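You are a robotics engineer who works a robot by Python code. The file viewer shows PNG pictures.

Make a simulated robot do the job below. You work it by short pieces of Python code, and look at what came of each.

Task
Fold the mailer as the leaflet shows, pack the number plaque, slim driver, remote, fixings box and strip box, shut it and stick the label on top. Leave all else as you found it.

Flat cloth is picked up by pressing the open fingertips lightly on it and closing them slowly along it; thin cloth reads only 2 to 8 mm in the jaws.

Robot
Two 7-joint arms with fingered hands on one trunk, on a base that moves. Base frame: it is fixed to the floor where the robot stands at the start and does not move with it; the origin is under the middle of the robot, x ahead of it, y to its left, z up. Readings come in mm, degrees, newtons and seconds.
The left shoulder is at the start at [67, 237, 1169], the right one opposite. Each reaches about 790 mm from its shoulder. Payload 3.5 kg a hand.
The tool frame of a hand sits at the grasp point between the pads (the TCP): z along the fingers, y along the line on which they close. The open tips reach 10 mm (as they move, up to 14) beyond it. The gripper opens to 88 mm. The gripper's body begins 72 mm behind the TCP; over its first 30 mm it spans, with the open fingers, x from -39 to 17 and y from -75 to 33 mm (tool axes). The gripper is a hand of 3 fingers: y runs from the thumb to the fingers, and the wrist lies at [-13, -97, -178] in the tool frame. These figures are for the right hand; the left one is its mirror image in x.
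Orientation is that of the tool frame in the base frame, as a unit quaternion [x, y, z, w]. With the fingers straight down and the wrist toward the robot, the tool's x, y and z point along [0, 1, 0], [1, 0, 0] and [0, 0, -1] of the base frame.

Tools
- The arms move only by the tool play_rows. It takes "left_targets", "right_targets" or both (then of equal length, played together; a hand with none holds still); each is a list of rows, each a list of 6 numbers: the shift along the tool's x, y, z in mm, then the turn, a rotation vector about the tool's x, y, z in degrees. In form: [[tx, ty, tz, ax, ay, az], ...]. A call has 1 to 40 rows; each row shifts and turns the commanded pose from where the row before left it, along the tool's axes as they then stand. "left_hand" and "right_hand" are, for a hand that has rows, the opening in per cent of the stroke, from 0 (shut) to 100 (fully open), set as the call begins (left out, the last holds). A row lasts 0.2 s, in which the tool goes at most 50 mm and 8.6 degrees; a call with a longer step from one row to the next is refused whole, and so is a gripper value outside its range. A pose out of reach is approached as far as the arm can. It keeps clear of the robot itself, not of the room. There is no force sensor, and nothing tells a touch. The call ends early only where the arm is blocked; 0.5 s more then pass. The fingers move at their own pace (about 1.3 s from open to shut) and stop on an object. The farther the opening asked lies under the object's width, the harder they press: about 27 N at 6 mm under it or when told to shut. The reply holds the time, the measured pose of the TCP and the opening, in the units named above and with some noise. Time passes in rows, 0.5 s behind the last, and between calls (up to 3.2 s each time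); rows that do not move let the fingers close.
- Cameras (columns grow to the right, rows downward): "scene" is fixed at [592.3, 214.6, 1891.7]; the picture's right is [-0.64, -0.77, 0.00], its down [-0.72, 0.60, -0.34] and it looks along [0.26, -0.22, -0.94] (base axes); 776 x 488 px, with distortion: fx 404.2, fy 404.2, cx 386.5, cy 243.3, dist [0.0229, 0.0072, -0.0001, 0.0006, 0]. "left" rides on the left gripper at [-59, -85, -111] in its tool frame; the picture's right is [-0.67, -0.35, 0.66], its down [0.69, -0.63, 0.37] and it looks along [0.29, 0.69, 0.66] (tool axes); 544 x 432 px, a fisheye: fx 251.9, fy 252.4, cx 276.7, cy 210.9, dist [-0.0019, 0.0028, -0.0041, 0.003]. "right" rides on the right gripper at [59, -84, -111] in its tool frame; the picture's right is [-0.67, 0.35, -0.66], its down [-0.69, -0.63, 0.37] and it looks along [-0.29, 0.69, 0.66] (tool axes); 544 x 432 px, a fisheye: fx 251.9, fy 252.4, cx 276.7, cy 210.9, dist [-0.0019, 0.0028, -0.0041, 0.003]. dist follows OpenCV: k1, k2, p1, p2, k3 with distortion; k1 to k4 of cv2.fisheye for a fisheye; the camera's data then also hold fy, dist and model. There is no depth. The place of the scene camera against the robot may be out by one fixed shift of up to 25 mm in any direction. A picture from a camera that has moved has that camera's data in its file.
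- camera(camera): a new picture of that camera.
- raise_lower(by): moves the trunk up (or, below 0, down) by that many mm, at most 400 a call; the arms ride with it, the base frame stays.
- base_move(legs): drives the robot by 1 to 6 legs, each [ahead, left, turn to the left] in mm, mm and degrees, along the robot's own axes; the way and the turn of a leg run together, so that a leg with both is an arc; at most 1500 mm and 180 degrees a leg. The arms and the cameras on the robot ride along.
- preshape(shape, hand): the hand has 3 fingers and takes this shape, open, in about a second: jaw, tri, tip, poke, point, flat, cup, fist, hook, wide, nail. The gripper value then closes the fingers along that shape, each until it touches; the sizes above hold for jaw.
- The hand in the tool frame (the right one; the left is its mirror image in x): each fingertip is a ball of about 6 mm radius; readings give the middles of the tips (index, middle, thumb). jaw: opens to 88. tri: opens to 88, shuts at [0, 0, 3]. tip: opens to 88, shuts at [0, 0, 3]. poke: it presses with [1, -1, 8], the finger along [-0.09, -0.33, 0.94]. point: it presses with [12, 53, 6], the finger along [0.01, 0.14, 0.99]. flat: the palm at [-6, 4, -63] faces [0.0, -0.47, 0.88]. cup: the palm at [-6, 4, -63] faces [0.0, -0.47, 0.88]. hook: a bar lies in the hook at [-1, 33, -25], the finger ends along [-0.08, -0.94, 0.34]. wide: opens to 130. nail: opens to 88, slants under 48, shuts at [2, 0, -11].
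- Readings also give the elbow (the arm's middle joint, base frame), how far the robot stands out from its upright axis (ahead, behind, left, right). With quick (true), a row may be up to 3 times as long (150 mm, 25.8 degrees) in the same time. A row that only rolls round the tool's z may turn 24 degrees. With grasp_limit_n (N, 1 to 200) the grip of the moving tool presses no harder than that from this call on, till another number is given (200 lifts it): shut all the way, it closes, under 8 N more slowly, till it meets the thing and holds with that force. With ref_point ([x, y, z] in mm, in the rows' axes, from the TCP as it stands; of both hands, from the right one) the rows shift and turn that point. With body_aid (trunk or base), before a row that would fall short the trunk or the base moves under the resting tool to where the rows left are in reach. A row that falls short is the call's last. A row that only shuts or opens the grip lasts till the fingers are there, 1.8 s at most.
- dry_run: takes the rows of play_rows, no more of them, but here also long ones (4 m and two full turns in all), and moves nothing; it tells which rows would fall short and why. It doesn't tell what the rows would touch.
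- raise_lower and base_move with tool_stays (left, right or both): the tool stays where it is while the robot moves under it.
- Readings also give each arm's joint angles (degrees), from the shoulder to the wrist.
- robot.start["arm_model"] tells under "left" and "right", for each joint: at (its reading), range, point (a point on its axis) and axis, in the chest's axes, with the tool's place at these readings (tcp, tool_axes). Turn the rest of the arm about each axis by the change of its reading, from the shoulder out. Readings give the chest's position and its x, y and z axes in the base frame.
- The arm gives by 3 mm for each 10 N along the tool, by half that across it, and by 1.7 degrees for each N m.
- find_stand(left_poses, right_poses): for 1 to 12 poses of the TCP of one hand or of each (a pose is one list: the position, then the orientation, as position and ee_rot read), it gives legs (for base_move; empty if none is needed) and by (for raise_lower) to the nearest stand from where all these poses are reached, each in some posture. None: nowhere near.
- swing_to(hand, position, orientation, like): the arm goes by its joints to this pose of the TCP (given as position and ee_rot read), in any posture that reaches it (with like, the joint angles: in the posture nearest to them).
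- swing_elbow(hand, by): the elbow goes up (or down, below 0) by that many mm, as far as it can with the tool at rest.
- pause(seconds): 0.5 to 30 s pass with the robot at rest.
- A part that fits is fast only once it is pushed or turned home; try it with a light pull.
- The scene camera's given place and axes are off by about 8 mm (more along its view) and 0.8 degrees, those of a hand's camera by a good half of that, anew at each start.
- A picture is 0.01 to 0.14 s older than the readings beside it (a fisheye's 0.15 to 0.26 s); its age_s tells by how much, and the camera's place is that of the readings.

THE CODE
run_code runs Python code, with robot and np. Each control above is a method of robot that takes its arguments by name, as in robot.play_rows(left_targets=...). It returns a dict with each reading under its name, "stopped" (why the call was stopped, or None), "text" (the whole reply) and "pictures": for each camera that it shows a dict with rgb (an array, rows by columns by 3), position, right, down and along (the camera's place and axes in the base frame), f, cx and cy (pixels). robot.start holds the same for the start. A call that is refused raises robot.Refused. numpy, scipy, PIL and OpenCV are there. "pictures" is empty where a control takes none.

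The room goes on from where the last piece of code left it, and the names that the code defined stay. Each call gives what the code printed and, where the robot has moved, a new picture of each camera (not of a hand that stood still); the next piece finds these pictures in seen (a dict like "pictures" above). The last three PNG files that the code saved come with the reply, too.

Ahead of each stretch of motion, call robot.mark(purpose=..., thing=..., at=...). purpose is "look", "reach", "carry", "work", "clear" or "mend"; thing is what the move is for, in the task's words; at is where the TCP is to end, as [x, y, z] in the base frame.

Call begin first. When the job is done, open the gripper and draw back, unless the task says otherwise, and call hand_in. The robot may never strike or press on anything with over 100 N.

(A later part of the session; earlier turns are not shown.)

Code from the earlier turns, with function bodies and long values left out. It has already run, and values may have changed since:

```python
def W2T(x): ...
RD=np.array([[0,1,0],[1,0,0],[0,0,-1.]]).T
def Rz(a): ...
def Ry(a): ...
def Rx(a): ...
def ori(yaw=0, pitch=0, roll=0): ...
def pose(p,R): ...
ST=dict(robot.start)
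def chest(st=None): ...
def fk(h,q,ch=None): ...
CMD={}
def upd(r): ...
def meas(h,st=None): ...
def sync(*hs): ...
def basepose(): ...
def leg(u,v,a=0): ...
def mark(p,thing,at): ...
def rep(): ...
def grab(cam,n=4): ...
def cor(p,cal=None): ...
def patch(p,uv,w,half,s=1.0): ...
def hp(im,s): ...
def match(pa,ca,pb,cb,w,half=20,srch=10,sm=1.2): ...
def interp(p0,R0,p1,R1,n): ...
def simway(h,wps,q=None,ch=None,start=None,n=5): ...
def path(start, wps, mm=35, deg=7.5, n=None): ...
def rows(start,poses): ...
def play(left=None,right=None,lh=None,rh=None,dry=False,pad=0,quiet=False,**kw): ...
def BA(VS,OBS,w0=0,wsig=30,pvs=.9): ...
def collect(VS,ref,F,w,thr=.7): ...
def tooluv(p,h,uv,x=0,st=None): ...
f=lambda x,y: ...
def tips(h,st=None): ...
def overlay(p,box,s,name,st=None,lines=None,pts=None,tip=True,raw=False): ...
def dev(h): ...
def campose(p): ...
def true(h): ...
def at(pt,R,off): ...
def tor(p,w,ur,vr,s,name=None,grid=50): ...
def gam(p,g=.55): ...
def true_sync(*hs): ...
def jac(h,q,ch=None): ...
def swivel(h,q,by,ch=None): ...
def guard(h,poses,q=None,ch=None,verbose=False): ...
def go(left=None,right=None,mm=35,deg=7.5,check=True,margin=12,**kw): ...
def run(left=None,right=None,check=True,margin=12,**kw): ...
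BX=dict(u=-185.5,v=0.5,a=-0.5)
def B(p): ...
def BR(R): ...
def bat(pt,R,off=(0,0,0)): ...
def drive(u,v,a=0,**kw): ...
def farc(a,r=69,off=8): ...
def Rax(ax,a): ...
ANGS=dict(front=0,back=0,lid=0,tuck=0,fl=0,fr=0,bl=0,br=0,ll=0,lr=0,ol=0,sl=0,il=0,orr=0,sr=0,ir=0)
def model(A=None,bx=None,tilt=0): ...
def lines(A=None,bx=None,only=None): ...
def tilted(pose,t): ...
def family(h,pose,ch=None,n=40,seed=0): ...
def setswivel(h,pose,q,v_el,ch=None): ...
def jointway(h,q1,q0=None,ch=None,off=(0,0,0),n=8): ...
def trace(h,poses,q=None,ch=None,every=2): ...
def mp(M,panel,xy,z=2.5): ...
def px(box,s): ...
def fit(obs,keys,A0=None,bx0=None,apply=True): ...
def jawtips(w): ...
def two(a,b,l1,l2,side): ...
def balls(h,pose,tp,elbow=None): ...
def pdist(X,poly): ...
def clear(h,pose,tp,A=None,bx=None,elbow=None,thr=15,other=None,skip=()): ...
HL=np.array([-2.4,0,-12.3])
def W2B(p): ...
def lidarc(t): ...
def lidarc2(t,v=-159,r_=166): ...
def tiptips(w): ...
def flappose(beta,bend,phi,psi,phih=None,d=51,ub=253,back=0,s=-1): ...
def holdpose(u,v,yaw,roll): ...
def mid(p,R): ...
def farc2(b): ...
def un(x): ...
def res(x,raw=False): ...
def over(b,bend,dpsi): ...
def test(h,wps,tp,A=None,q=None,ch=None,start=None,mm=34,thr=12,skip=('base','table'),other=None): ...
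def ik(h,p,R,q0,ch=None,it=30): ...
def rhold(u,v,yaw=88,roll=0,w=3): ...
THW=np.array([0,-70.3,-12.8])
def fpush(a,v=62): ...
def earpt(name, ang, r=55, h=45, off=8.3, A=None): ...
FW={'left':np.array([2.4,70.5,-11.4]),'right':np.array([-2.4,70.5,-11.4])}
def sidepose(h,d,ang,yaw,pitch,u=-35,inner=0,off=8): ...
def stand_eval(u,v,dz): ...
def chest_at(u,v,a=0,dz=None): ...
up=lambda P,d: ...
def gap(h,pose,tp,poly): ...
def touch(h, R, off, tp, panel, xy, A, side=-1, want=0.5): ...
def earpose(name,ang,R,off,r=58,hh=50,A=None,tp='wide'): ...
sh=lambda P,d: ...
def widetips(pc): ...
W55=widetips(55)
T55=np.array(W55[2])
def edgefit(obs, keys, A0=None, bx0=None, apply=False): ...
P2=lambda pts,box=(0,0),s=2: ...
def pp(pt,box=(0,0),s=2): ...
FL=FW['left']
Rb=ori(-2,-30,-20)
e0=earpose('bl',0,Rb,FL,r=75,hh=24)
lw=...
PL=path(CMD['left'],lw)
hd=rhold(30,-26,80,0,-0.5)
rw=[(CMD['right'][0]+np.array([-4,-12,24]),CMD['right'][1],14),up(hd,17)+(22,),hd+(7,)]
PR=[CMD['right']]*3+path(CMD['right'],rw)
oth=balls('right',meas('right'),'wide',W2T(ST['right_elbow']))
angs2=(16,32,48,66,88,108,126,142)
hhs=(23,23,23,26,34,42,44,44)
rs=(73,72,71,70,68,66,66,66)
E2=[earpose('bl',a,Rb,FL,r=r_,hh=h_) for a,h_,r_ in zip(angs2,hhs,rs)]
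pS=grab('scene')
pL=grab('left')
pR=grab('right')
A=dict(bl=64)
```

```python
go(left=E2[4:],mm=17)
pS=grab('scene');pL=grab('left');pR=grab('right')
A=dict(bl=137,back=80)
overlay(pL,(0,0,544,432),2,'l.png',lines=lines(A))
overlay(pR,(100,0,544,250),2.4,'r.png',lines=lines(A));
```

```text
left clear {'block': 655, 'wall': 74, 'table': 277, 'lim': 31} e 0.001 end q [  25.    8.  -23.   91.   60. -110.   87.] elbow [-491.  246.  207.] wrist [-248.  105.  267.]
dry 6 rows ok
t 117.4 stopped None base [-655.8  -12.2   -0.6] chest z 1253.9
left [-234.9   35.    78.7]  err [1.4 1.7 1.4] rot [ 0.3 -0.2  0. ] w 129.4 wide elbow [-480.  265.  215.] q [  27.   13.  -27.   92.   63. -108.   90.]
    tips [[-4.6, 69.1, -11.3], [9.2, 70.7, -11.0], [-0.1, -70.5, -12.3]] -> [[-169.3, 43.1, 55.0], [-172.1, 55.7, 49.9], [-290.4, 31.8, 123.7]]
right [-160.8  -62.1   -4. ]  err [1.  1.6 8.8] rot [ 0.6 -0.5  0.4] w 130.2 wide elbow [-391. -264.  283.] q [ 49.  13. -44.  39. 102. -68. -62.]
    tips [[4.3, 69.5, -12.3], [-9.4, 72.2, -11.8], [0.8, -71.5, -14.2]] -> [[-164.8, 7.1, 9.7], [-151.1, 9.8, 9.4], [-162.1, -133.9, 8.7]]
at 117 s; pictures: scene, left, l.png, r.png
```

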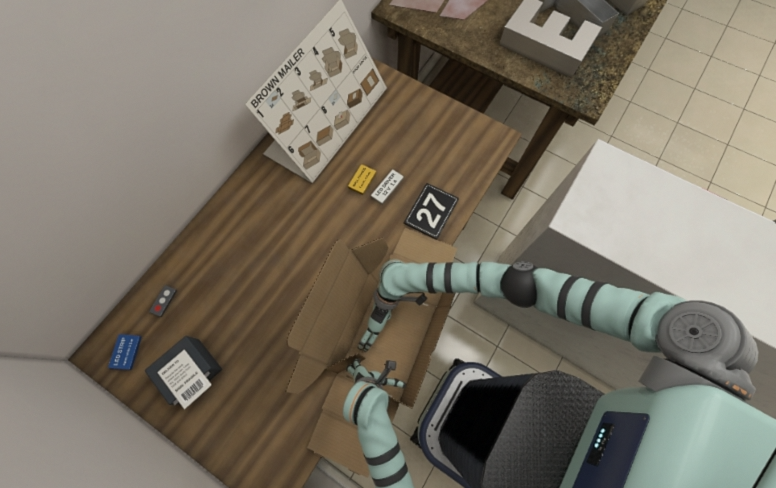

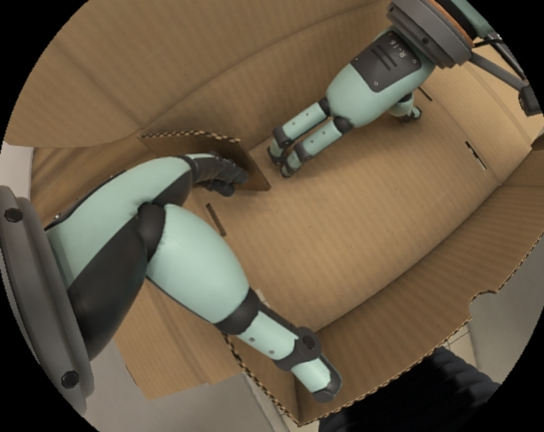

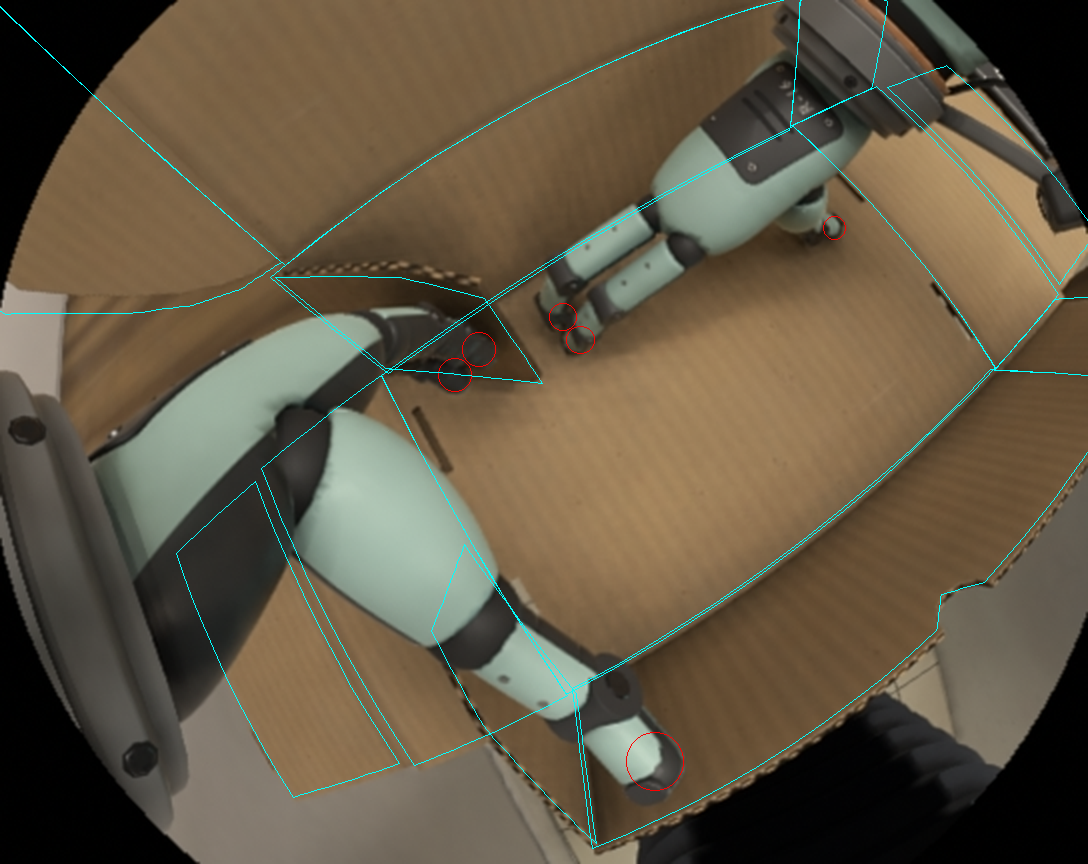

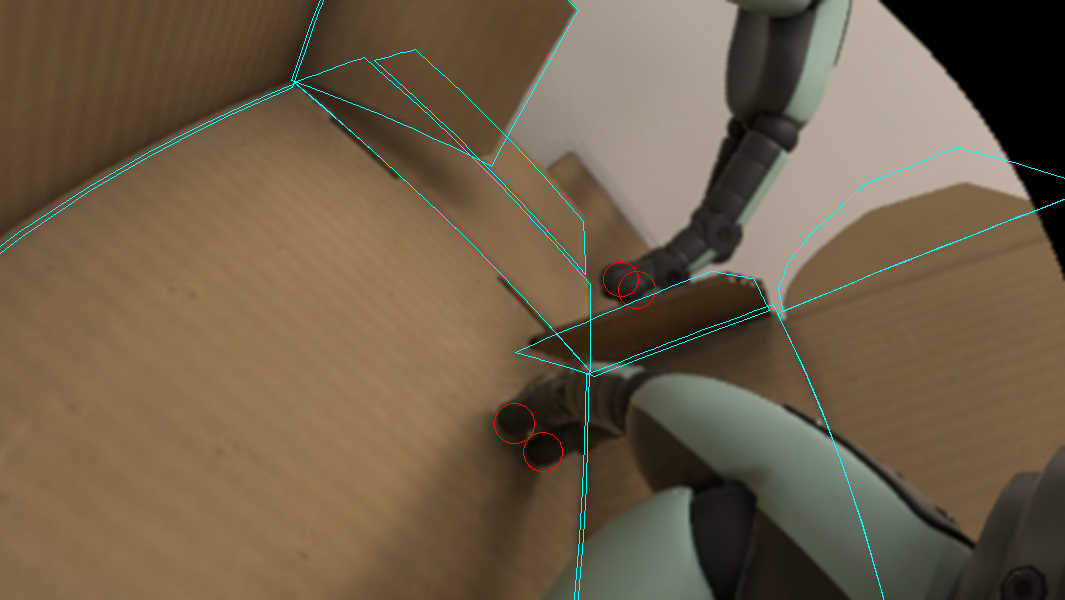

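```python
ANGS.update(bl=94,back=77)
def rotbx(piv,da):
    c=B([piv[0],piv[1],0]);p=c+Rz(da)@(B([0,0,0])-c);return dict(u=p[0],v=p[1],a=BX['a']+da,t=0)
b2=rotbx((20,-95),-10);print(b2)
Rp=ori(0,22)
def edgept(bx,v): return np.array([bx['u'],bx['v'],0])+Rz(bx['a'])@np.array([-82.3-7,v,-11])
p0=edgept(BX,265);p1=edgept(b2,265);print(p0,p1)
lw=[E2[5]+(24,),sh(E2[4],[-4,22,8])+(26,),at([-335,185,62],ori(2,2,-6),THW),at(p0+[-14,0,14],Rp,THW),at(p0+[-10,0,0],Rp,THW)+(16,)]
test('left',lw[2:],'wide',start=lw[1][:2],other=oth,thr=15,skip=('base',))
for P_ in path(CMD['left'],lw): print(W2B(P_[0]+P_[1]@THW).round(),W2B(P_[0]+P_[1]@FL).round(),clear('left',P_,'wide',thr=8))
guard('left',path(CMD['left'],lw+[at(p1,Rp,THW)]));
```

```text
{'u': np.float64(-181.74621782818747), 'v': np.float64(-38.25958152330013), 'a': np.float64(-0.7310597144901312), 't': 0}
[-328.81762325  204.18769079  -11.        ] [-267.6577998   227.85823089  -11.        ]
9 rows {'thumb/il': 12}
left clear {'block': 743, 'wall': -12, 'table': 316, 'lim': 29} e 0.000 end q [ -8.  28. -31. 105. -19. -43.  71.] elbow [-666.  357.  202.] wrist [-425.  217.  132.]
[-90. 110. 123.] [ 31. 107.  50.] {'index/bl': 2, 'middle/bl': -8}
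[-97. 132. 123.] [ 24. 130.  50.] {'index/bl': -8, 'middle/bl': 5}
[-98. 158. 123.] [ 23. 156.  50.] {}
[-99. 178. 116.] [ 26. 175.  52.] {}
[-101.  194.  104.] [ 31. 189.  55.] {}
[-101.  210.   92.] [ 36. 202.  58.] {}
[-101.  226.   79.] [ 39. 215.  61.] {}
[-99. 242.  66.] [ 41. 228.  64.] {}
[-101.  252.   47.] [ 38. 236.  63.] {}
[-102.  259.   26.] [ 33. 242.  59.] {}
[-103.  267.    5.] [ 27. 248.  55.] {}
[-99. 267. -11.] [ 31. 248.  40.] {}
left clear {'block': 689, 'wall': -10, 'table': 282, 'lim': 29} e 0.001 end q [  4.  30. -30.  94. -11. -40.  69.] elbow [-602.  365.  206.] wrist [-354.  241.  132.]
at 117 s; pictures: none, as the robot has not moved
```

```python
Rp=ori(24,18)
p0=edgept(BX,250);p1=edgept(b2,250)
lw=[E2[5]+(24,),sh(E2[4],[-4,22,8])+(26,),at([-333,165,66],ori(16,0,-4),THW),at(p0+[-14,0,14],Rp,THW),at(p0+[-10,0,0],Rp,THW)+(16,)]
test('left',lw[2:],'wide',start=lw[1][:2],other=oth,thr=15,skip=('base',))
g,_=guard('left',path(CMD['left'],lw+[at(p1,Rp,THW)]))
if g>35:
    mark('mend','mailer',at(p1,Rp,THW)[0])
    go(left=lw)
    pS=grab('scene');pL=grab('left');pR=grab('right')
    overlay(pL,(0,0,544,432),2,'l.png',lines=lines())
    overlay(pR,(100,0,544,250),2.4,'r.png',lines=lines());
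```

```text
9 rows {'thumb/il': 11}
left clear {'block': 739, 'wall': 5, 'table': 315, 'lim': 29} e 0.000 end q [ -0.  27. -39. 103. -13. -78. 103.] elbow [-627.  349.  197.] wrist [-411.  170.  138.]
left clear {'block': 689, 'wall': 7, 'table': 282, 'lim': 30} e 0.000 end q [  9.  28. -37.  93.  -8. -72. 100.] elbow [-574.  350.  204.] wrist [-343.  193.  138.]
at 117 s; pictures: none, as the robot has not moved
```

```python
for by in(-5,-10,-20):
    q=swivel('left',ST['left_joint angles'],by);print(by,q.round(),ik('left',*CMD['left'],q)[2].round());guard('left',path(CMD['left'],lw+[at(p1,Rp,THW)]),q)
trace('left',path(CMD['left'],lw+[at(p1,Rp,THW)]))
```

```text
-5 [  25.   10.  -24.   92.   61. -110.   88.] [-488.  252.  209.]
left clear {'block': 674, 'wall': 18, 'table': 285, 'lim': 30} e 0.000 end q [  8.  26. -34.  93. -10. -71.  97.] elbow [-581.  342.  199.] wrist [-343.  193.  138.]
-10 [  24.    6.  -20.   92.   58. -113.   86.] [-496.  236.  205.]
left clear {'block': 657, 'wall': 31, 'table': 288, 'lim': 30} e 0.000 end q [  6.  23. -31.  92. -11. -69.  93.] elbow [-588.  332.  194.] wrist [-343.  193.  138.]
-20 [  21.   -4.  -11.   92.   50. -117.   78.] [-513.  193.  199.]
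left clear {'block': 610, 'wall': 60, 'table': 299, 'lim': 20} e 0.000 end q [  3.  17. -24.  92. -15. -64.  84.] elbow [-604.  305.  183.] wrist [-343.  193.  138.]
   0 [-249.   53.   77.] q [  24.   15.  -26.   96.   64. -109.   90.] el [-496.  280.  210.] wr [-261.  125.  267.] e 0.000
   2 [-265.   99.   77.] q [  19.   20.  -23.  102.   68. -110.   88.] el [-519.  313.  207.] wr [-277.  171.  266.] e 0.000
   4 [-267.  135.   69.] q [  14.   23.  -24.  108.   56. -105.   85.] el [-546.  332.  204.] wr [-308.  183.  262.] e 0.000
   6 [-266.  166.   59.] q [  9.  26. -28. 113.  37. -97.  85.] el [-575.  348.  203.] wr [-345.  182.  245.] e 0.000
   8 [-268.  194.   41.] q [  3.  28. -34. 113.  14. -87.  89.] el [-606.  357.  202.] wr [-382.  178.  208.] e 0.000
   10 [-275.  218.   12.] q [ -1.  27. -38. 107. -12. -80. 101.] el [-634.  350.  197.] wr [-415.  170.  151.] e 0.000
   12 [-235.  231.   -1.] q [  5.  27. -37.  98. -10. -75. 101.] el [-600.  350.  199.] wr [-375.  182.  138.] e 0.000
   13 [-203.  242.   -1.] q [  9.  28. -37.  93.  -8. -72. 100.] el [-574.  350.  204.] wr [-343.  193.  138.] e 0.000
at 117 s; pictures: none, as the robot has not moved
```

```python
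mark('mend','mailer',at(p1,Rp,THW)[0])
r=robot.swing_elbow(hand='left',by=-20);upd(r);print(W2T(ST['left_elbow']).round())
go(left=lw)
pS=grab('scene');pL=grab('left');pR=grab('right')
overlay(pL,(0,0,544,432),2,'l.png',lines=lines())
overlay(pR,(100,0,544,250),2.4,'r.png',lines=lines());
```

```text
[-503.  207.  200.]
left clear {'block': 625, 'wall': 53, 'table': 295, 'lim': 24} e 0.000 end q [ -6.  18. -29. 103. -20. -69.  90.] elbow [-660.  307.  183.] wrist [-411.  170.  138.]
dry 12 rows ok
t 121.2 stopped None base [-655.9  -12.1   -0.6] chest z 1254.0
left [-272.6  218.     0.6]  err [-0.9 -0.2  2. ] rot [-0.4  0.2 -0.1] w 130.0 wide elbow [-642.  333.  190.] q [ -4.  23. -34. 104. -16. -75.  96.]
    tips [[-4.8, 71.5, -13.0], [9.2, 70.7, -11.0], [1.0, -70.8, -13.2]] -> [[-212.0, 239.8, 34.7], [-217.8, 252.5, 32.4], [-338.3, 189.9, -8.3]]
right [-160.8  -61.3   -3.7]  err [1.  2.4 9.1] rot [ 0.7 -0.7  0.4] w 129.9 wide elbow [-391. -264.  283.] q [ 49.  12. -44.  39. 102. -68. -62.]
    tips [[4.3, 69.5, -12.3], [-10.0, 70.3, -10.9], [-0.3, -70.9, -12.7]] -> [[-164.8, 8.0, 10.1], [-150.5, 8.7, 8.9], [-161.0, -132.4, 7.4]]
at 121 s; pictures: scene, left, l.png, r.png
```

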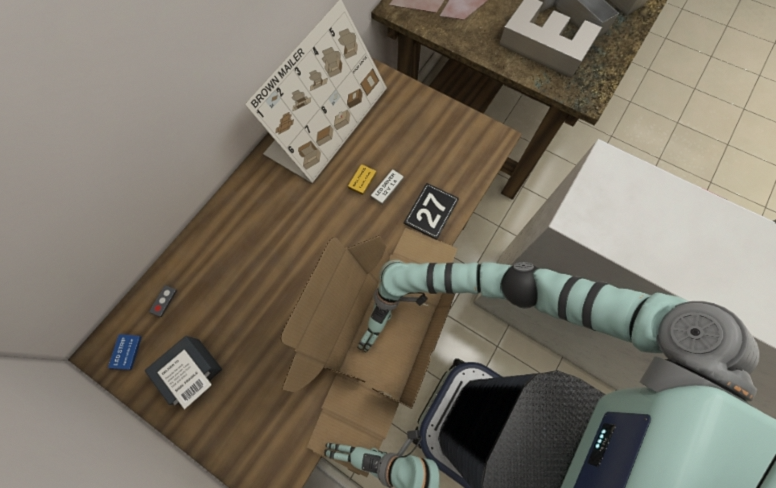

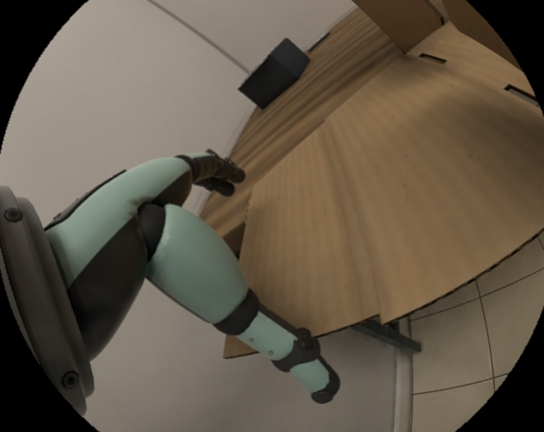

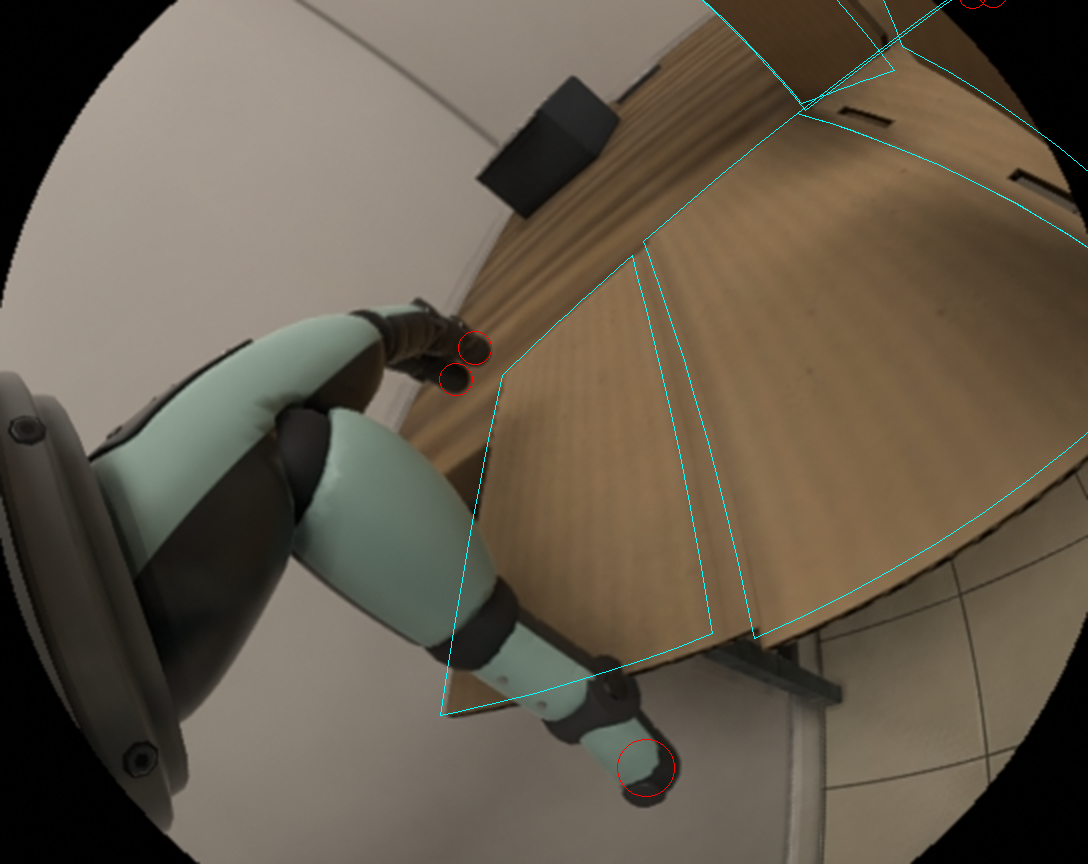

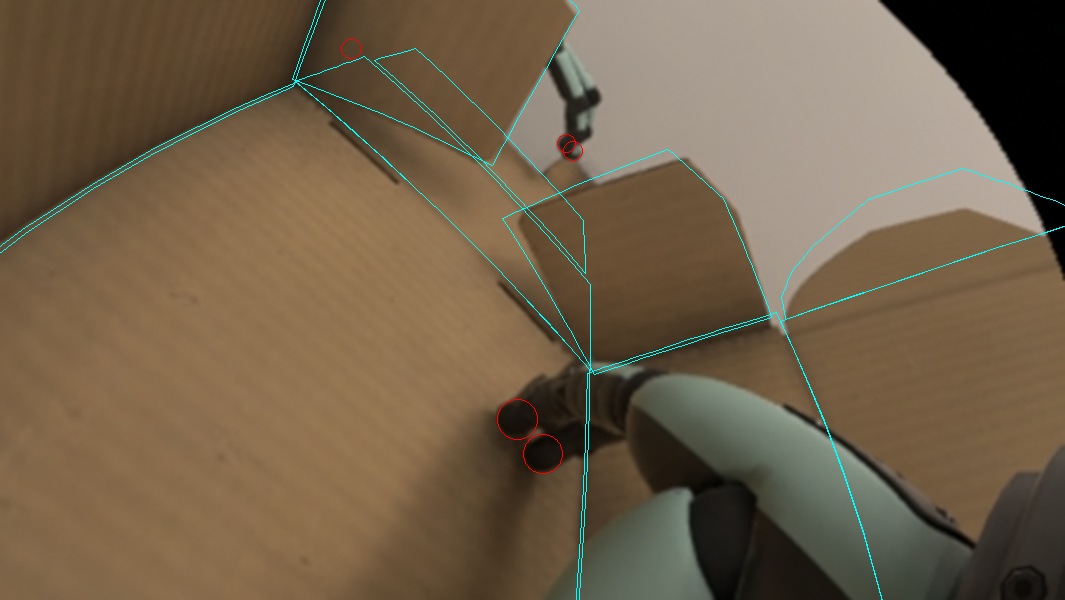

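```python
_=fit([(pR,'bl',(89.5,212),pp((519,216),(100,0),2.4)),(pR,'bl',(156,212),pp((688,159),(100,0),2.4)),(pR,'bl',(172,129.5),pp((771,326),(100,0),2.4)),(pL,'bl',(89.5,212),pp((815,110)))][:3],['bl','back'])
go(left=[at(p1+[2,0,-1],Rp,THW)],mm=13)
pS=grab('scene');pL=grab('left');pR=grab('right')
overlay(pL,(0,0,544,432),2,'l.png',lines=lines(bx=b2))
overlay(pR,(0,0,544,432),2,'r.png',lines=lines(bx=b2))
overlay(pS,(250,150,520,488),3.5,'s.png',lines=lines(bx=b2));
```

```text
{'bl': 95.8, 'back': 73.2} res [-1.3  0.   0.1 -0.2  1.5  1.2]
left clear {'block': 739, 'wall': 30, 'table': 350, 'lim': 43} e 0.000 end q [  8.  24. -32.  91. -11. -69.  94.] elbow [-584.  335.  196.] wrist [-341.  193.  137.]
dry 6 rows ok
t 122.9 stopped None base [-655.8  -12.2   -0.6] chest z 1254.3
left [-202.4  242.2   -1.6]  err [-1.3  0.5  0.8] rot [-0.2  0.2 -0.5] w 129.3 wide elbow [-584.  338.  194.] q [  7.  25. -32.  93. -10. -69.  93.]
    tips [[-4.8, 71.5, -13.0], [9.2, 70.7, -11.0], [-0.7, -70.6, -13.3]] -> [[-141.7, 263.4, 32.5], [-147.4, 276.2, 30.3], [-267.5, 213.1, -10.4]]
right [-157.7  -62.7   -2.5]  err [ 4.1  1.  10.3] rot [ 1.  -0.8 -0.6] w 128.8 wide elbow [-397. -265.  284.] q [ 49.  13. -44.  39. 102. -68. -62.]
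    tips [[4.3, 69.5, -12.3], [-9.5, 69.0, -9.8], [0.8, -71.6, -13.3]] -> [[-160.5, 6.5, 11.7], [-146.7, 5.8, 9.3], [-160.4, -134.6, 8.7]]
at 123 s; pictures: scene, left, l.png, r.png, s.png
```

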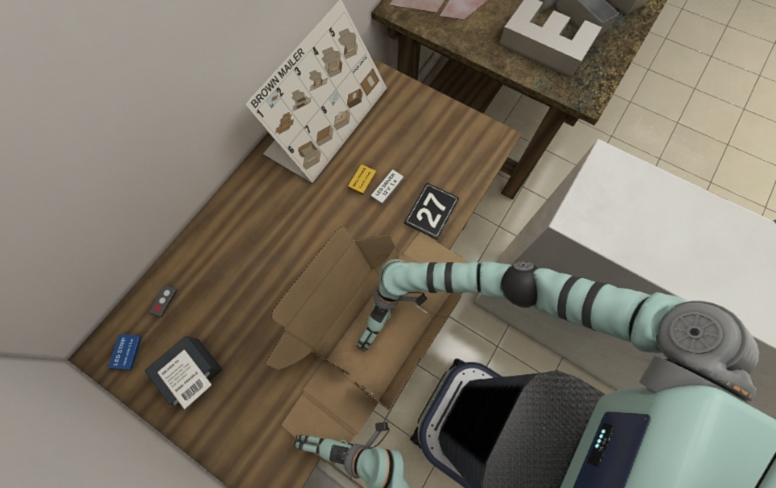

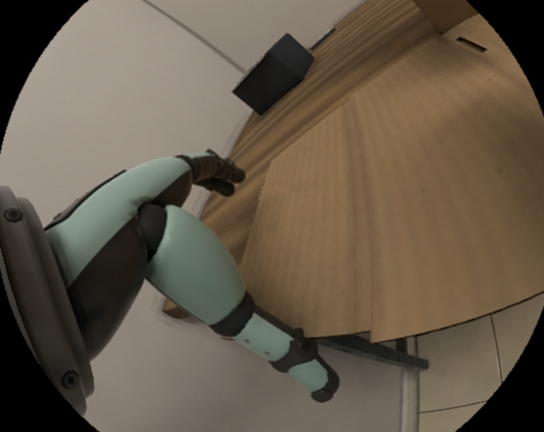

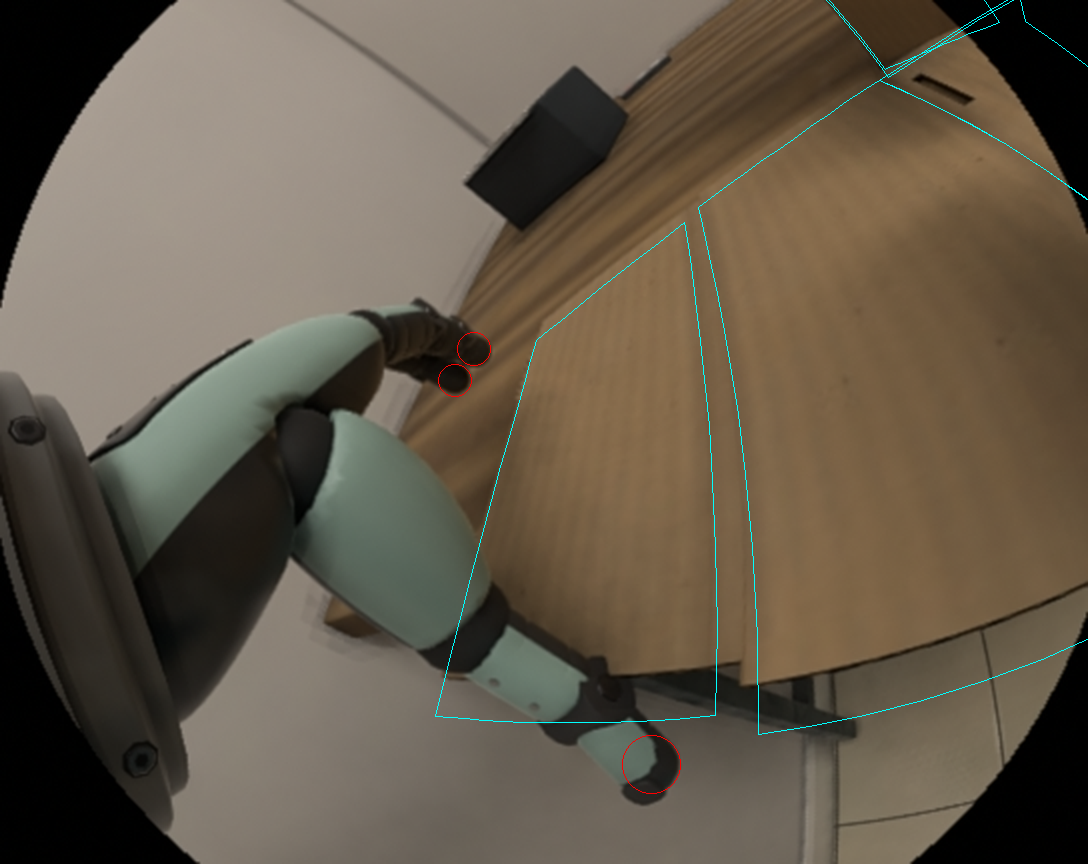

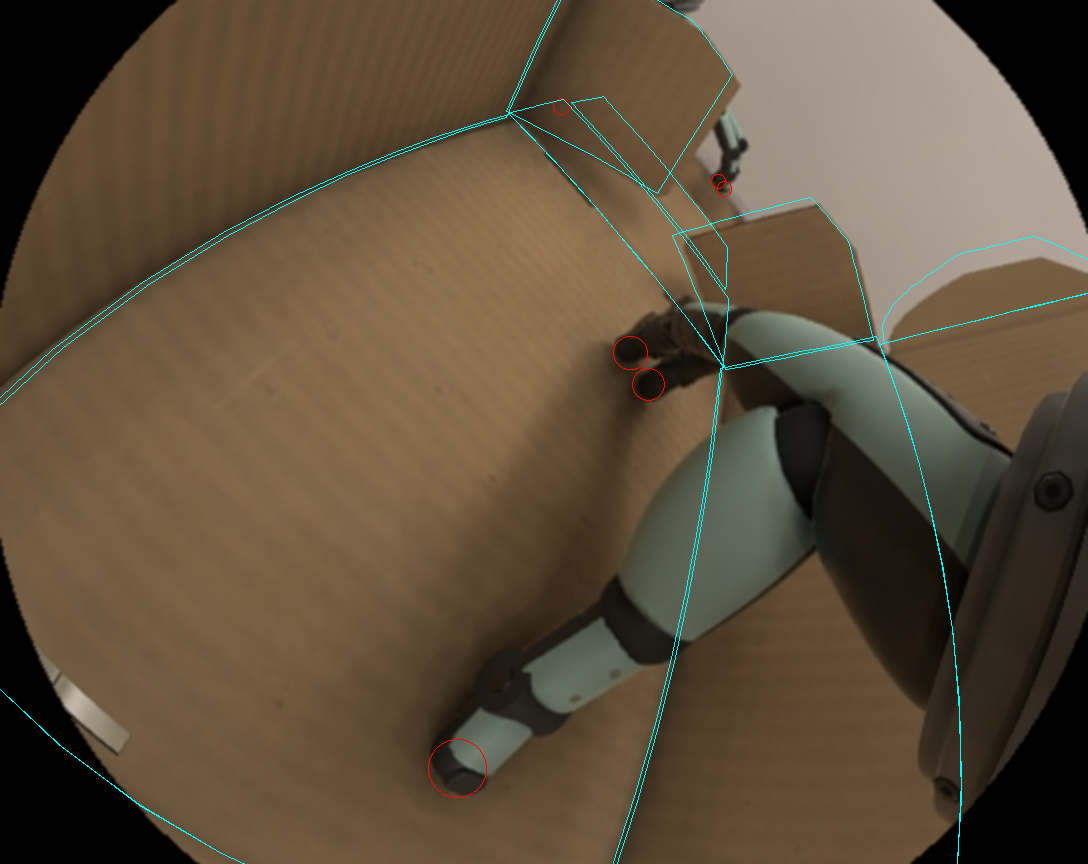

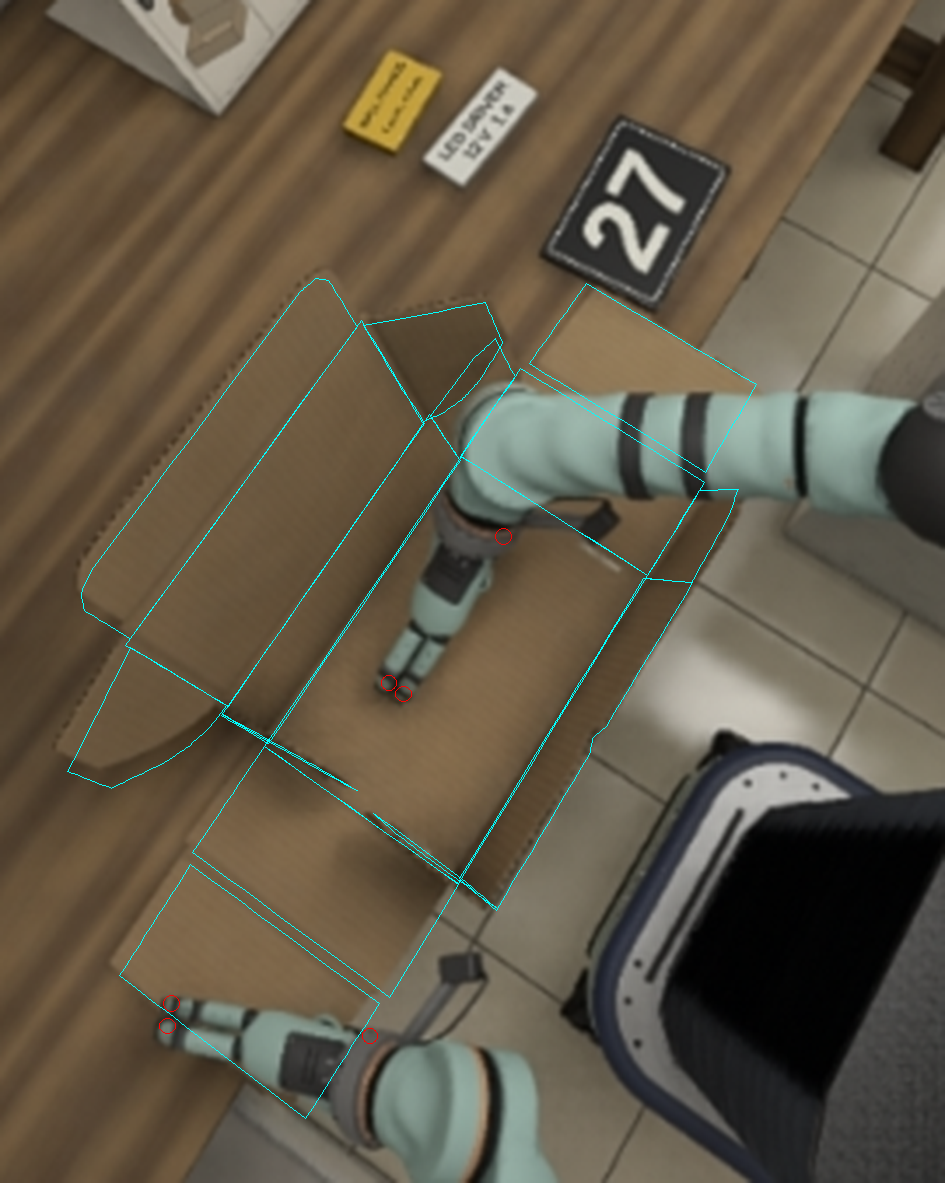

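```python
sb=(250,150)
obs=[(pS,'il',(81,314),pp((111,963),sb,3.5)),(pS,'ir',(-81,-314),pp((756,386),sb,3.5)),(pS,'ir',(81,-314),pp((588,286),sb,3.5)),
 (pL,'base',(63.5,124.5),pp((918,77))),(pL,'base',(28.5,124.5),pp((969,100))),(pL,'ol',(-87,221),pp((742,682))),(pL,'il',(81,314),pp((543,322))),
 (pR,'base',(-63.5,124.5),pp((545,155))),(pR,'base',(-28.5,124.5),pp((592,205))),(pR,'base',(-28.5,-124.5),pp((124,743))),(pR,'base',(-86.5,131),pp((514,118)))]
_=fit(obs,['u','v','a','ol'],bx0=b2)
_=edgefit([(pS,'front',((-174,-100),(-174,100)),P2([(660,645),(560,815),(520,880)],sb,3.5),1.25)],['front'],apply=True)
_=edgefit([(pS,'tuck',((423.5,-90),(423.5,90)),P2([(250,340),(170,445),(110,523)],sb,3.5),1.25)],['lid'],apply=True)
overlay(pS,(250,150,520,488),3.5,'s.png',lines=lines());print(ANGS,BX)
```

```text
{'u': -179.4, 'v': -38.1, 'a': -2.3, 'ol': 0.4} res [-0.6  0.3  1.5  1.5  1.7 -0.2  1.9 -0.9  3.5  0.1  0.3  0.4 -0.5  0.1 -0.6  1.2 -0.2  3.   5.6 -0.9  1.9  2.2]
{'front': 65.2} res [ 1.5 -0.3 -0.6]
{'lid': 2.1} res [ 0.6 -0.1 -0.5]
{'front': np.float64(65.23670065442289), 'back': np.float64(73.21602986045825), 'lid': np.float64(2.079441047853634), 'tuck': 0, 'fl': np.float64(91.57505260947042), 'fr': 0, 'bl': np.float64(95.79873288153891), 'br': 0, 'll': 0, 'lr': 39, 'ol': np.float64(0.37953443629426825), 'sl': 0, 'il': 0, 'orr': 0, 'sr': 0, 'ir': 0} {'u': np.float64(-179.3516103864819), 'v': np.float64(-38.10091297990012), 'a': np.float64(-2.2828797612349274), 't': 0}
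at 123 s; pictures: s.png
```

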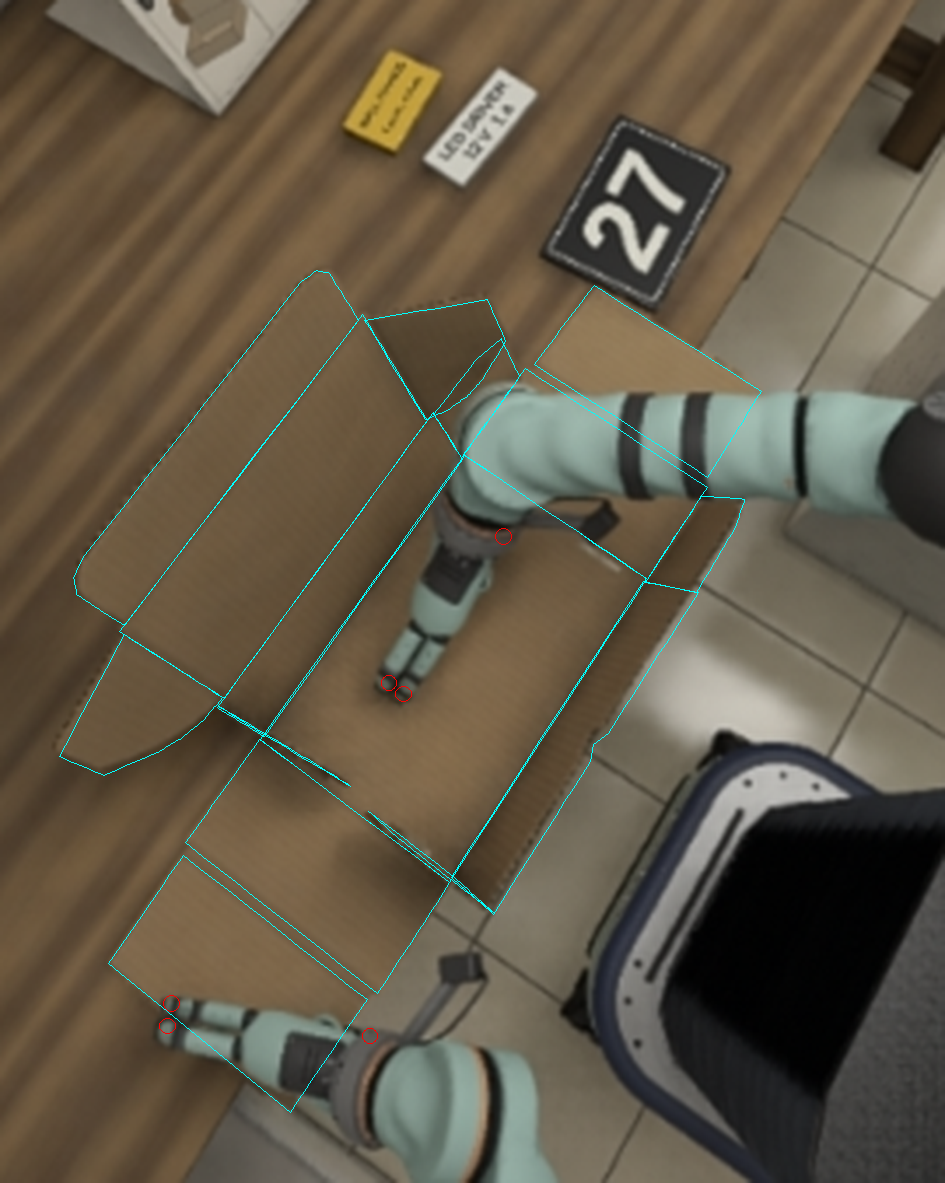

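```python
ANGS.update(front=69,ol=0);BX.update(u=-179.5,a=-2.0)
FR=FW['right']
def lhold(u,v,yaw=-80,w=0): return bat([u,v,w],Rz(yaw)@Ry(-0.6)@RD,HL)
hl=lhold(20,22,-76,0)
ang1=(0,22,45,68,90,110,126,143)
F1=[earpose('fr',a,ori(-2,16),T55,tp=W55,r=58,hh=42,A=dict(front=f_)) for a,f_ in zip(ang1,(69,76,80,80,80,78,76,75))]
c=CMD['right']
rw=[(c[0]+[0,0,22],c[1],16),(c[0]+[-25,-25,118],ori(72,4)),bat([-85,-150,135],ori(25,12)),(sh(F1[0],[-16,0,45])[0],ori(0,16)),sh(F1[0],[-10,0,0])+(20,)]
qr,er=test('right',rw,'wide',thr=12)
test('right',rw,W55,thr=12)
c=CMD['left']
lw=[(c[0]+[-12,-4,26],c[1],20),(np.array([-205,165,110.]),ori(10,8)),(np.array([-185,70,128.]),ori(-30,2)),(hl[0]+[-4,0,75],ori(-68,0)),up(hl,17),hl+(7,)]
ql,el=test('left',lw,'wide',thr=12)
PR=path(CMD['right'],rw);PL=path(CMD['left'],lw,n=0)
print(len(PR),len(PL))
def both(PL,PR,tl,tr,A=None,thr=25):
    N=max(len(PL),len(PR));PL=PL+[PL[-1]]*(N-len(PL));PR=PR+[PR[-1]]*(N-len(PR));ql=ST['left_joint angles'];qr=ST['right_joint angles'];w=(1e9,)
    for i,(a,b) in enumerate(zip(PL,PR)):
        ql,_,el,_=ik('left',*a,ql);qr,_,er,_=ik('right',*b,qr)
        Ba=balls('left',a,tl,el);Bb=balls('right',b,tr,er);X=np.array([x[1] for x in Ba]);Y=np.array([x[1] for x in Bb])
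        D=np.linalg.norm(X[:,None]-Y[None],axis=2)-np.array([x[2] for x in Ba])[:,None]-np.array([x[2] for x in Bb])[None]
        j,k=np.unravel_index(D.argmin(),D.shape);w=min(w,(round(D.min()),i,Ba[j][0],Bb[k][0]))
    print('hands',w)
both(PL,PR,'wide','wide')
oth=balls('left',up(hl,8),'wide',el)
q=qr
for a,P_ in zip(ang1,F1):
    q,e,e_,wr=ik('right',*P_,q);print(a,W2B(P_[0]+P_[1]@T55).round(),clear('right',P_,W55,dict(fr=a,front=78),elbow=e_,other=oth,thr=22),q.round(),e_.round())
ang2=(0,22,45,68,90,110,126,143);hhs=(34,34,34,34,32,30,28,28);rs=(74,72,70,68,68,66,66,66);rl=(38,30,22,18,15,15,15,15)
F2=[earpose('br',a,ori(2,-32,ro),FR,r=r_,hh=h_,A=dict(back=b_)) for a,h_,r_,ro,b_ in zip(ang2,hhs,rs,rl,(73,77,79,79,79,78,77,76))]
for a,P_ in zip(ang2,F2):
    q,e,e_,wr=ik('right',*P_,q);print(a,W2B(P_[0]+P_[1]@FR).round(),clear('right',P_,'wide',dict(br=a,fr=93,front=70,back=77),elbow=e_,other=oth,thr=22),q.round(),e_.round())
```

```text
17 rows {}
right clear {'block': 22, 'wall': 535, 'table': 271, 'lim': 17} e 0.001 end q [ -7.  25. -27. 115.  -1. -62.  63.] elbow [-667. -369.  197.] wrist [-418. -227.  192.]
17 rows {'thumb/fr': 10}
right clear {'block': 22, 'wall': 535, 'table': 271, 'lim': 17} e 0.001 end q [ -7.  25. -27. 115.  -1. -62.  63.] elbow [-667. -369.  197.] wrist [-418. -227.  192.]
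20 rows {'thumb/fl': 6, 'flange/bl': 6, 'cam/fl': 11}
left clear {'block': 621, 'wall': 27, 'table': 265, 'lim': 29} e 0.001 end q [ 49.   6. -42.  36.  90. -57. -51.] elbow [-399.  202.  281.] wrist [-165.   83.  164.]
17 20
hands (143, 16, 'index', 'index')
0 [-119. -187.   34.] {'thumb/fr': 13, 'thumbbase/fr': 13} [ -5.  25. -27. 113.   0. -62.  63.] [-658. -368.  196.]
22 [ -87. -188.   45.] {'thumb/fr': 3, 'thumbbase/fr': 11} [  0.  25. -26. 110.   5. -64.  62.] [-627. -367.  195.]
45 [ -60. -177.   49.] {'thumb/fr': -2, 'thumbbase/fr': 9} [  5.  23. -26. 106.   6. -65.  61.] [-600. -357.  194.]
68 [ -44. -159.   52.] {'thumb/fr': -1, 'thumbbase/fr': 10} [  9.  20. -26. 103.   5. -66.  61.] [-582. -342.  192.]
90 [ -37. -138.   53.] {'thumb/fr': 0, 'thumbbase/fr': 10} [ 11.  17. -27. 101.   4. -68.  62.] [-571. -326.  190.]
110 [ -39. -117.   55.] {'thumb/fr': 0, 'thumbbase/fr': 12} [ 11.  14. -29. 100.   2. -70.  63.] [-569. -310.  187.]
126 [ -47. -101.   55.] {'thumb/fr': -1, 'thumbbase/fr': 13} [ 11.  12. -30. 101.  -1. -71.  64.] [-573. -299.  184.]
143 [-58. -88.  53.] {'thumb/fr': -2, 'thumbbase/fr': 13} [  9.  10. -31. 101.  -3. -72.  65.] [-580. -290.  181.]
0 [ 104. -204.   32.] {'index/br': 5, 'middle/br': 2, 'middle/orr': 21, 'middle/table': 20} [ 36.  21.  -2.  55.  81. -95.  46.] [-443. -341.  260.]
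22 [  75. -199.   39.] {'index/br': 0, 'middle/br': 2} [  31.   23.   -6.   69.   79. -102.   55.] [-466. -350.  245.]
45 [  52. -187.   43.] {'index/br': -1, 'middle/br': 7} [  28.   23.  -11.   78.   77. -108.   61.] [-478. -351.  237.]
68 [  36. -167.   46.] {'index/br': 0, 'middle/br': 11} [  27.   22.  -14.   84.   75. -111.   66.] [-484. -346.  232.]
90 [  26. -143.   46.] {'index/br': 0, 'middle/br': 13} [  27.   20.  -17.   86.   73. -114.   70.] [-483. -335.  228.]
110 [  27. -120.   45.] {'index/br': 0, 'middle/br': 13} [  28.   18.  -19.   85.   71. -113.   72.] [-477. -322.  228.]
126 [  33. -101.   43.] {'index/br': 0, 'middle/br': 12} [  30.   16.  -20.   83.   69. -112.   72.] [-469. -309.  230.]
143 [ 45. -84.  41.] {'index/br': -1, 'middle/br': 10} [  33.   14.  -21.   78.   68. -109.   71.] [-456. -296.  236.]
at 123 s; pictures: none, as the robot has not moved
```

```python
F1=[earpose('fr',a,ori(y,16),T55,tp=W55,r=58,hh=42,A=dict(front=f_)) for a,f_,y in zip(ang1,(69,76,80,80,80,78,76,75),(-14,-12,-8,-4,-2,0,0,0))]
c=CMD['right']
rw=[(c[0]+[0,0,22],c[1],16),(c[0]+[-25,-22,118],ori(68,4)),bat([-85,-150,135],ori(15,12)),(sh(F1[0],[-16,0,45])[0],ori(-12,16)),sh(F1[0],[-10,0,0])+(20,)]
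c=CMD['left']
lw=[(c[0]+[-12,-4,26],c[1],20),(np.array([-208,168,120.]),ori(10,6)),(np.array([-185,70,134.]),ori(-30,2)),(hl[0]+[-4,0,75],ori(-68,0)),up(hl,17),hl+(7,)]
test('right',rw,W55);test('left',lw,'wide')
PR=path(CMD['right'],rw,n=19);PL=path(CMD['left'],lw);both(PL,PR,'wide','wide')
assert run(left=PL,right=PR,dry=True)
mark('reach','front right ear',F1[0][0])
run(left=PL[:6],right=PR[:6],check=False,quiet=True)
run(left=PL[6:],right=PR[6:],rh=55)
pS=grab('scene');pL=grab('left');pR=grab('right')
overlay(pL,(0,0,544,432),2,'l.png',lines=lines())
overlay(pR,(0,0,544,432),2,'r.png',lines=lines())
overlay(pS,(250,150,520,488),3.5,'s.png',lines=lines());
```

```text
18 rows {'thumb/fr': 10}
right clear {'block': 24, 'wall': 535, 'table': 271, 'lim': 16} e 0.001 end q [ -5.  23. -30. 114.  -6. -74.  79.] elbow [-660. -357.  192.] wrist [-417. -205.  192.]
20 rows {'thumb/fl': 9, 'flange/bl': 6, 'cam/fl': 11}
left clear {'block': 619, 'wall': 27, 'table': 264, 'lim': 28} e 0.001 end q [ 49.   6. -41.  36.  89. -58. -51.] elbow [-400.  200.  280.] wrist [-165.   83.  164.]
hands (147, 11, 'index', 'index')
left clear {'block': 619, 'wall': 27, 'table': 264, 'lim': 28} e 0.001 end q [ 49.   6. -41.  36.  89. -58. -51.] elbow [-400.  200.  280.] wrist [-165.   83.  164.]
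right clear {'block': 25, 'wall': 535, 'table': 271, 'lim': 16} e 0.001 end q [ -5.  23. -30. 114.  -6. -74.  79.] elbow [-661. -357.  191.] wrist [-417. -205.  192.]
dry 20 rows ok
left clear {'block': 625, 'wall': 34, 'table': 261, 'lim': 29} e 0.001 end q [ 48.   7. -42.  39.  88. -58. -49.] elbow [-399.  207.  275.] wrist [-165.   83.  165.]
right clear {'block': 24, 'wall': 578, 'table': 309, 'lim': 15} e 0.000 end q [ -7.  21. -29. 115.  -7. -73.  77.] elbow [-665. -350.  189.] wrist [-417. -205.  192.]
dry 14 rows ok
t 129.1 stopped None base [-655.8  -12.2   -0.6] chest z 1253.0
left [-155.2  -17.6   -4.9]  err [ 1.2 -1.2  7.4] rot [-0.5 -0.2 -0. ] w 129.5 wide elbow [-400.  213.  274.] q [ 47.   8. -41.  42.  87. -60. -47.]
    tips [[-5.2, 70.1, -12.0], [8.6, 72.3, -11.5], [0.3, -70.5, -14.3]] -> [[-145.8, -87.1, 8.4], [-131.9, -86.4, 7.9], [-169.6, 51.6, 8.0]]
right [-276.  -234.    49.3]  err [ 0.6 -1.7  1.3] rot [ 0.  -0.5  0.3] w 71.4 wide elbow [-666. -350.  189.] q [ -7.  21. -28. 115.  -8. -72.  76.]
    tips [[5.6, 41.3, 3.6], [-8.7, 41.2, 3.7], [-0.5, -42.7, 2.4]] -> [[-235.3, -239.6, 57.5], [-239.3, -253.3, 57.4], [-314.9, -223.6, 34.9]]
at 129 s; pictures: scene, right, left, l.png, r.png, s.png
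```

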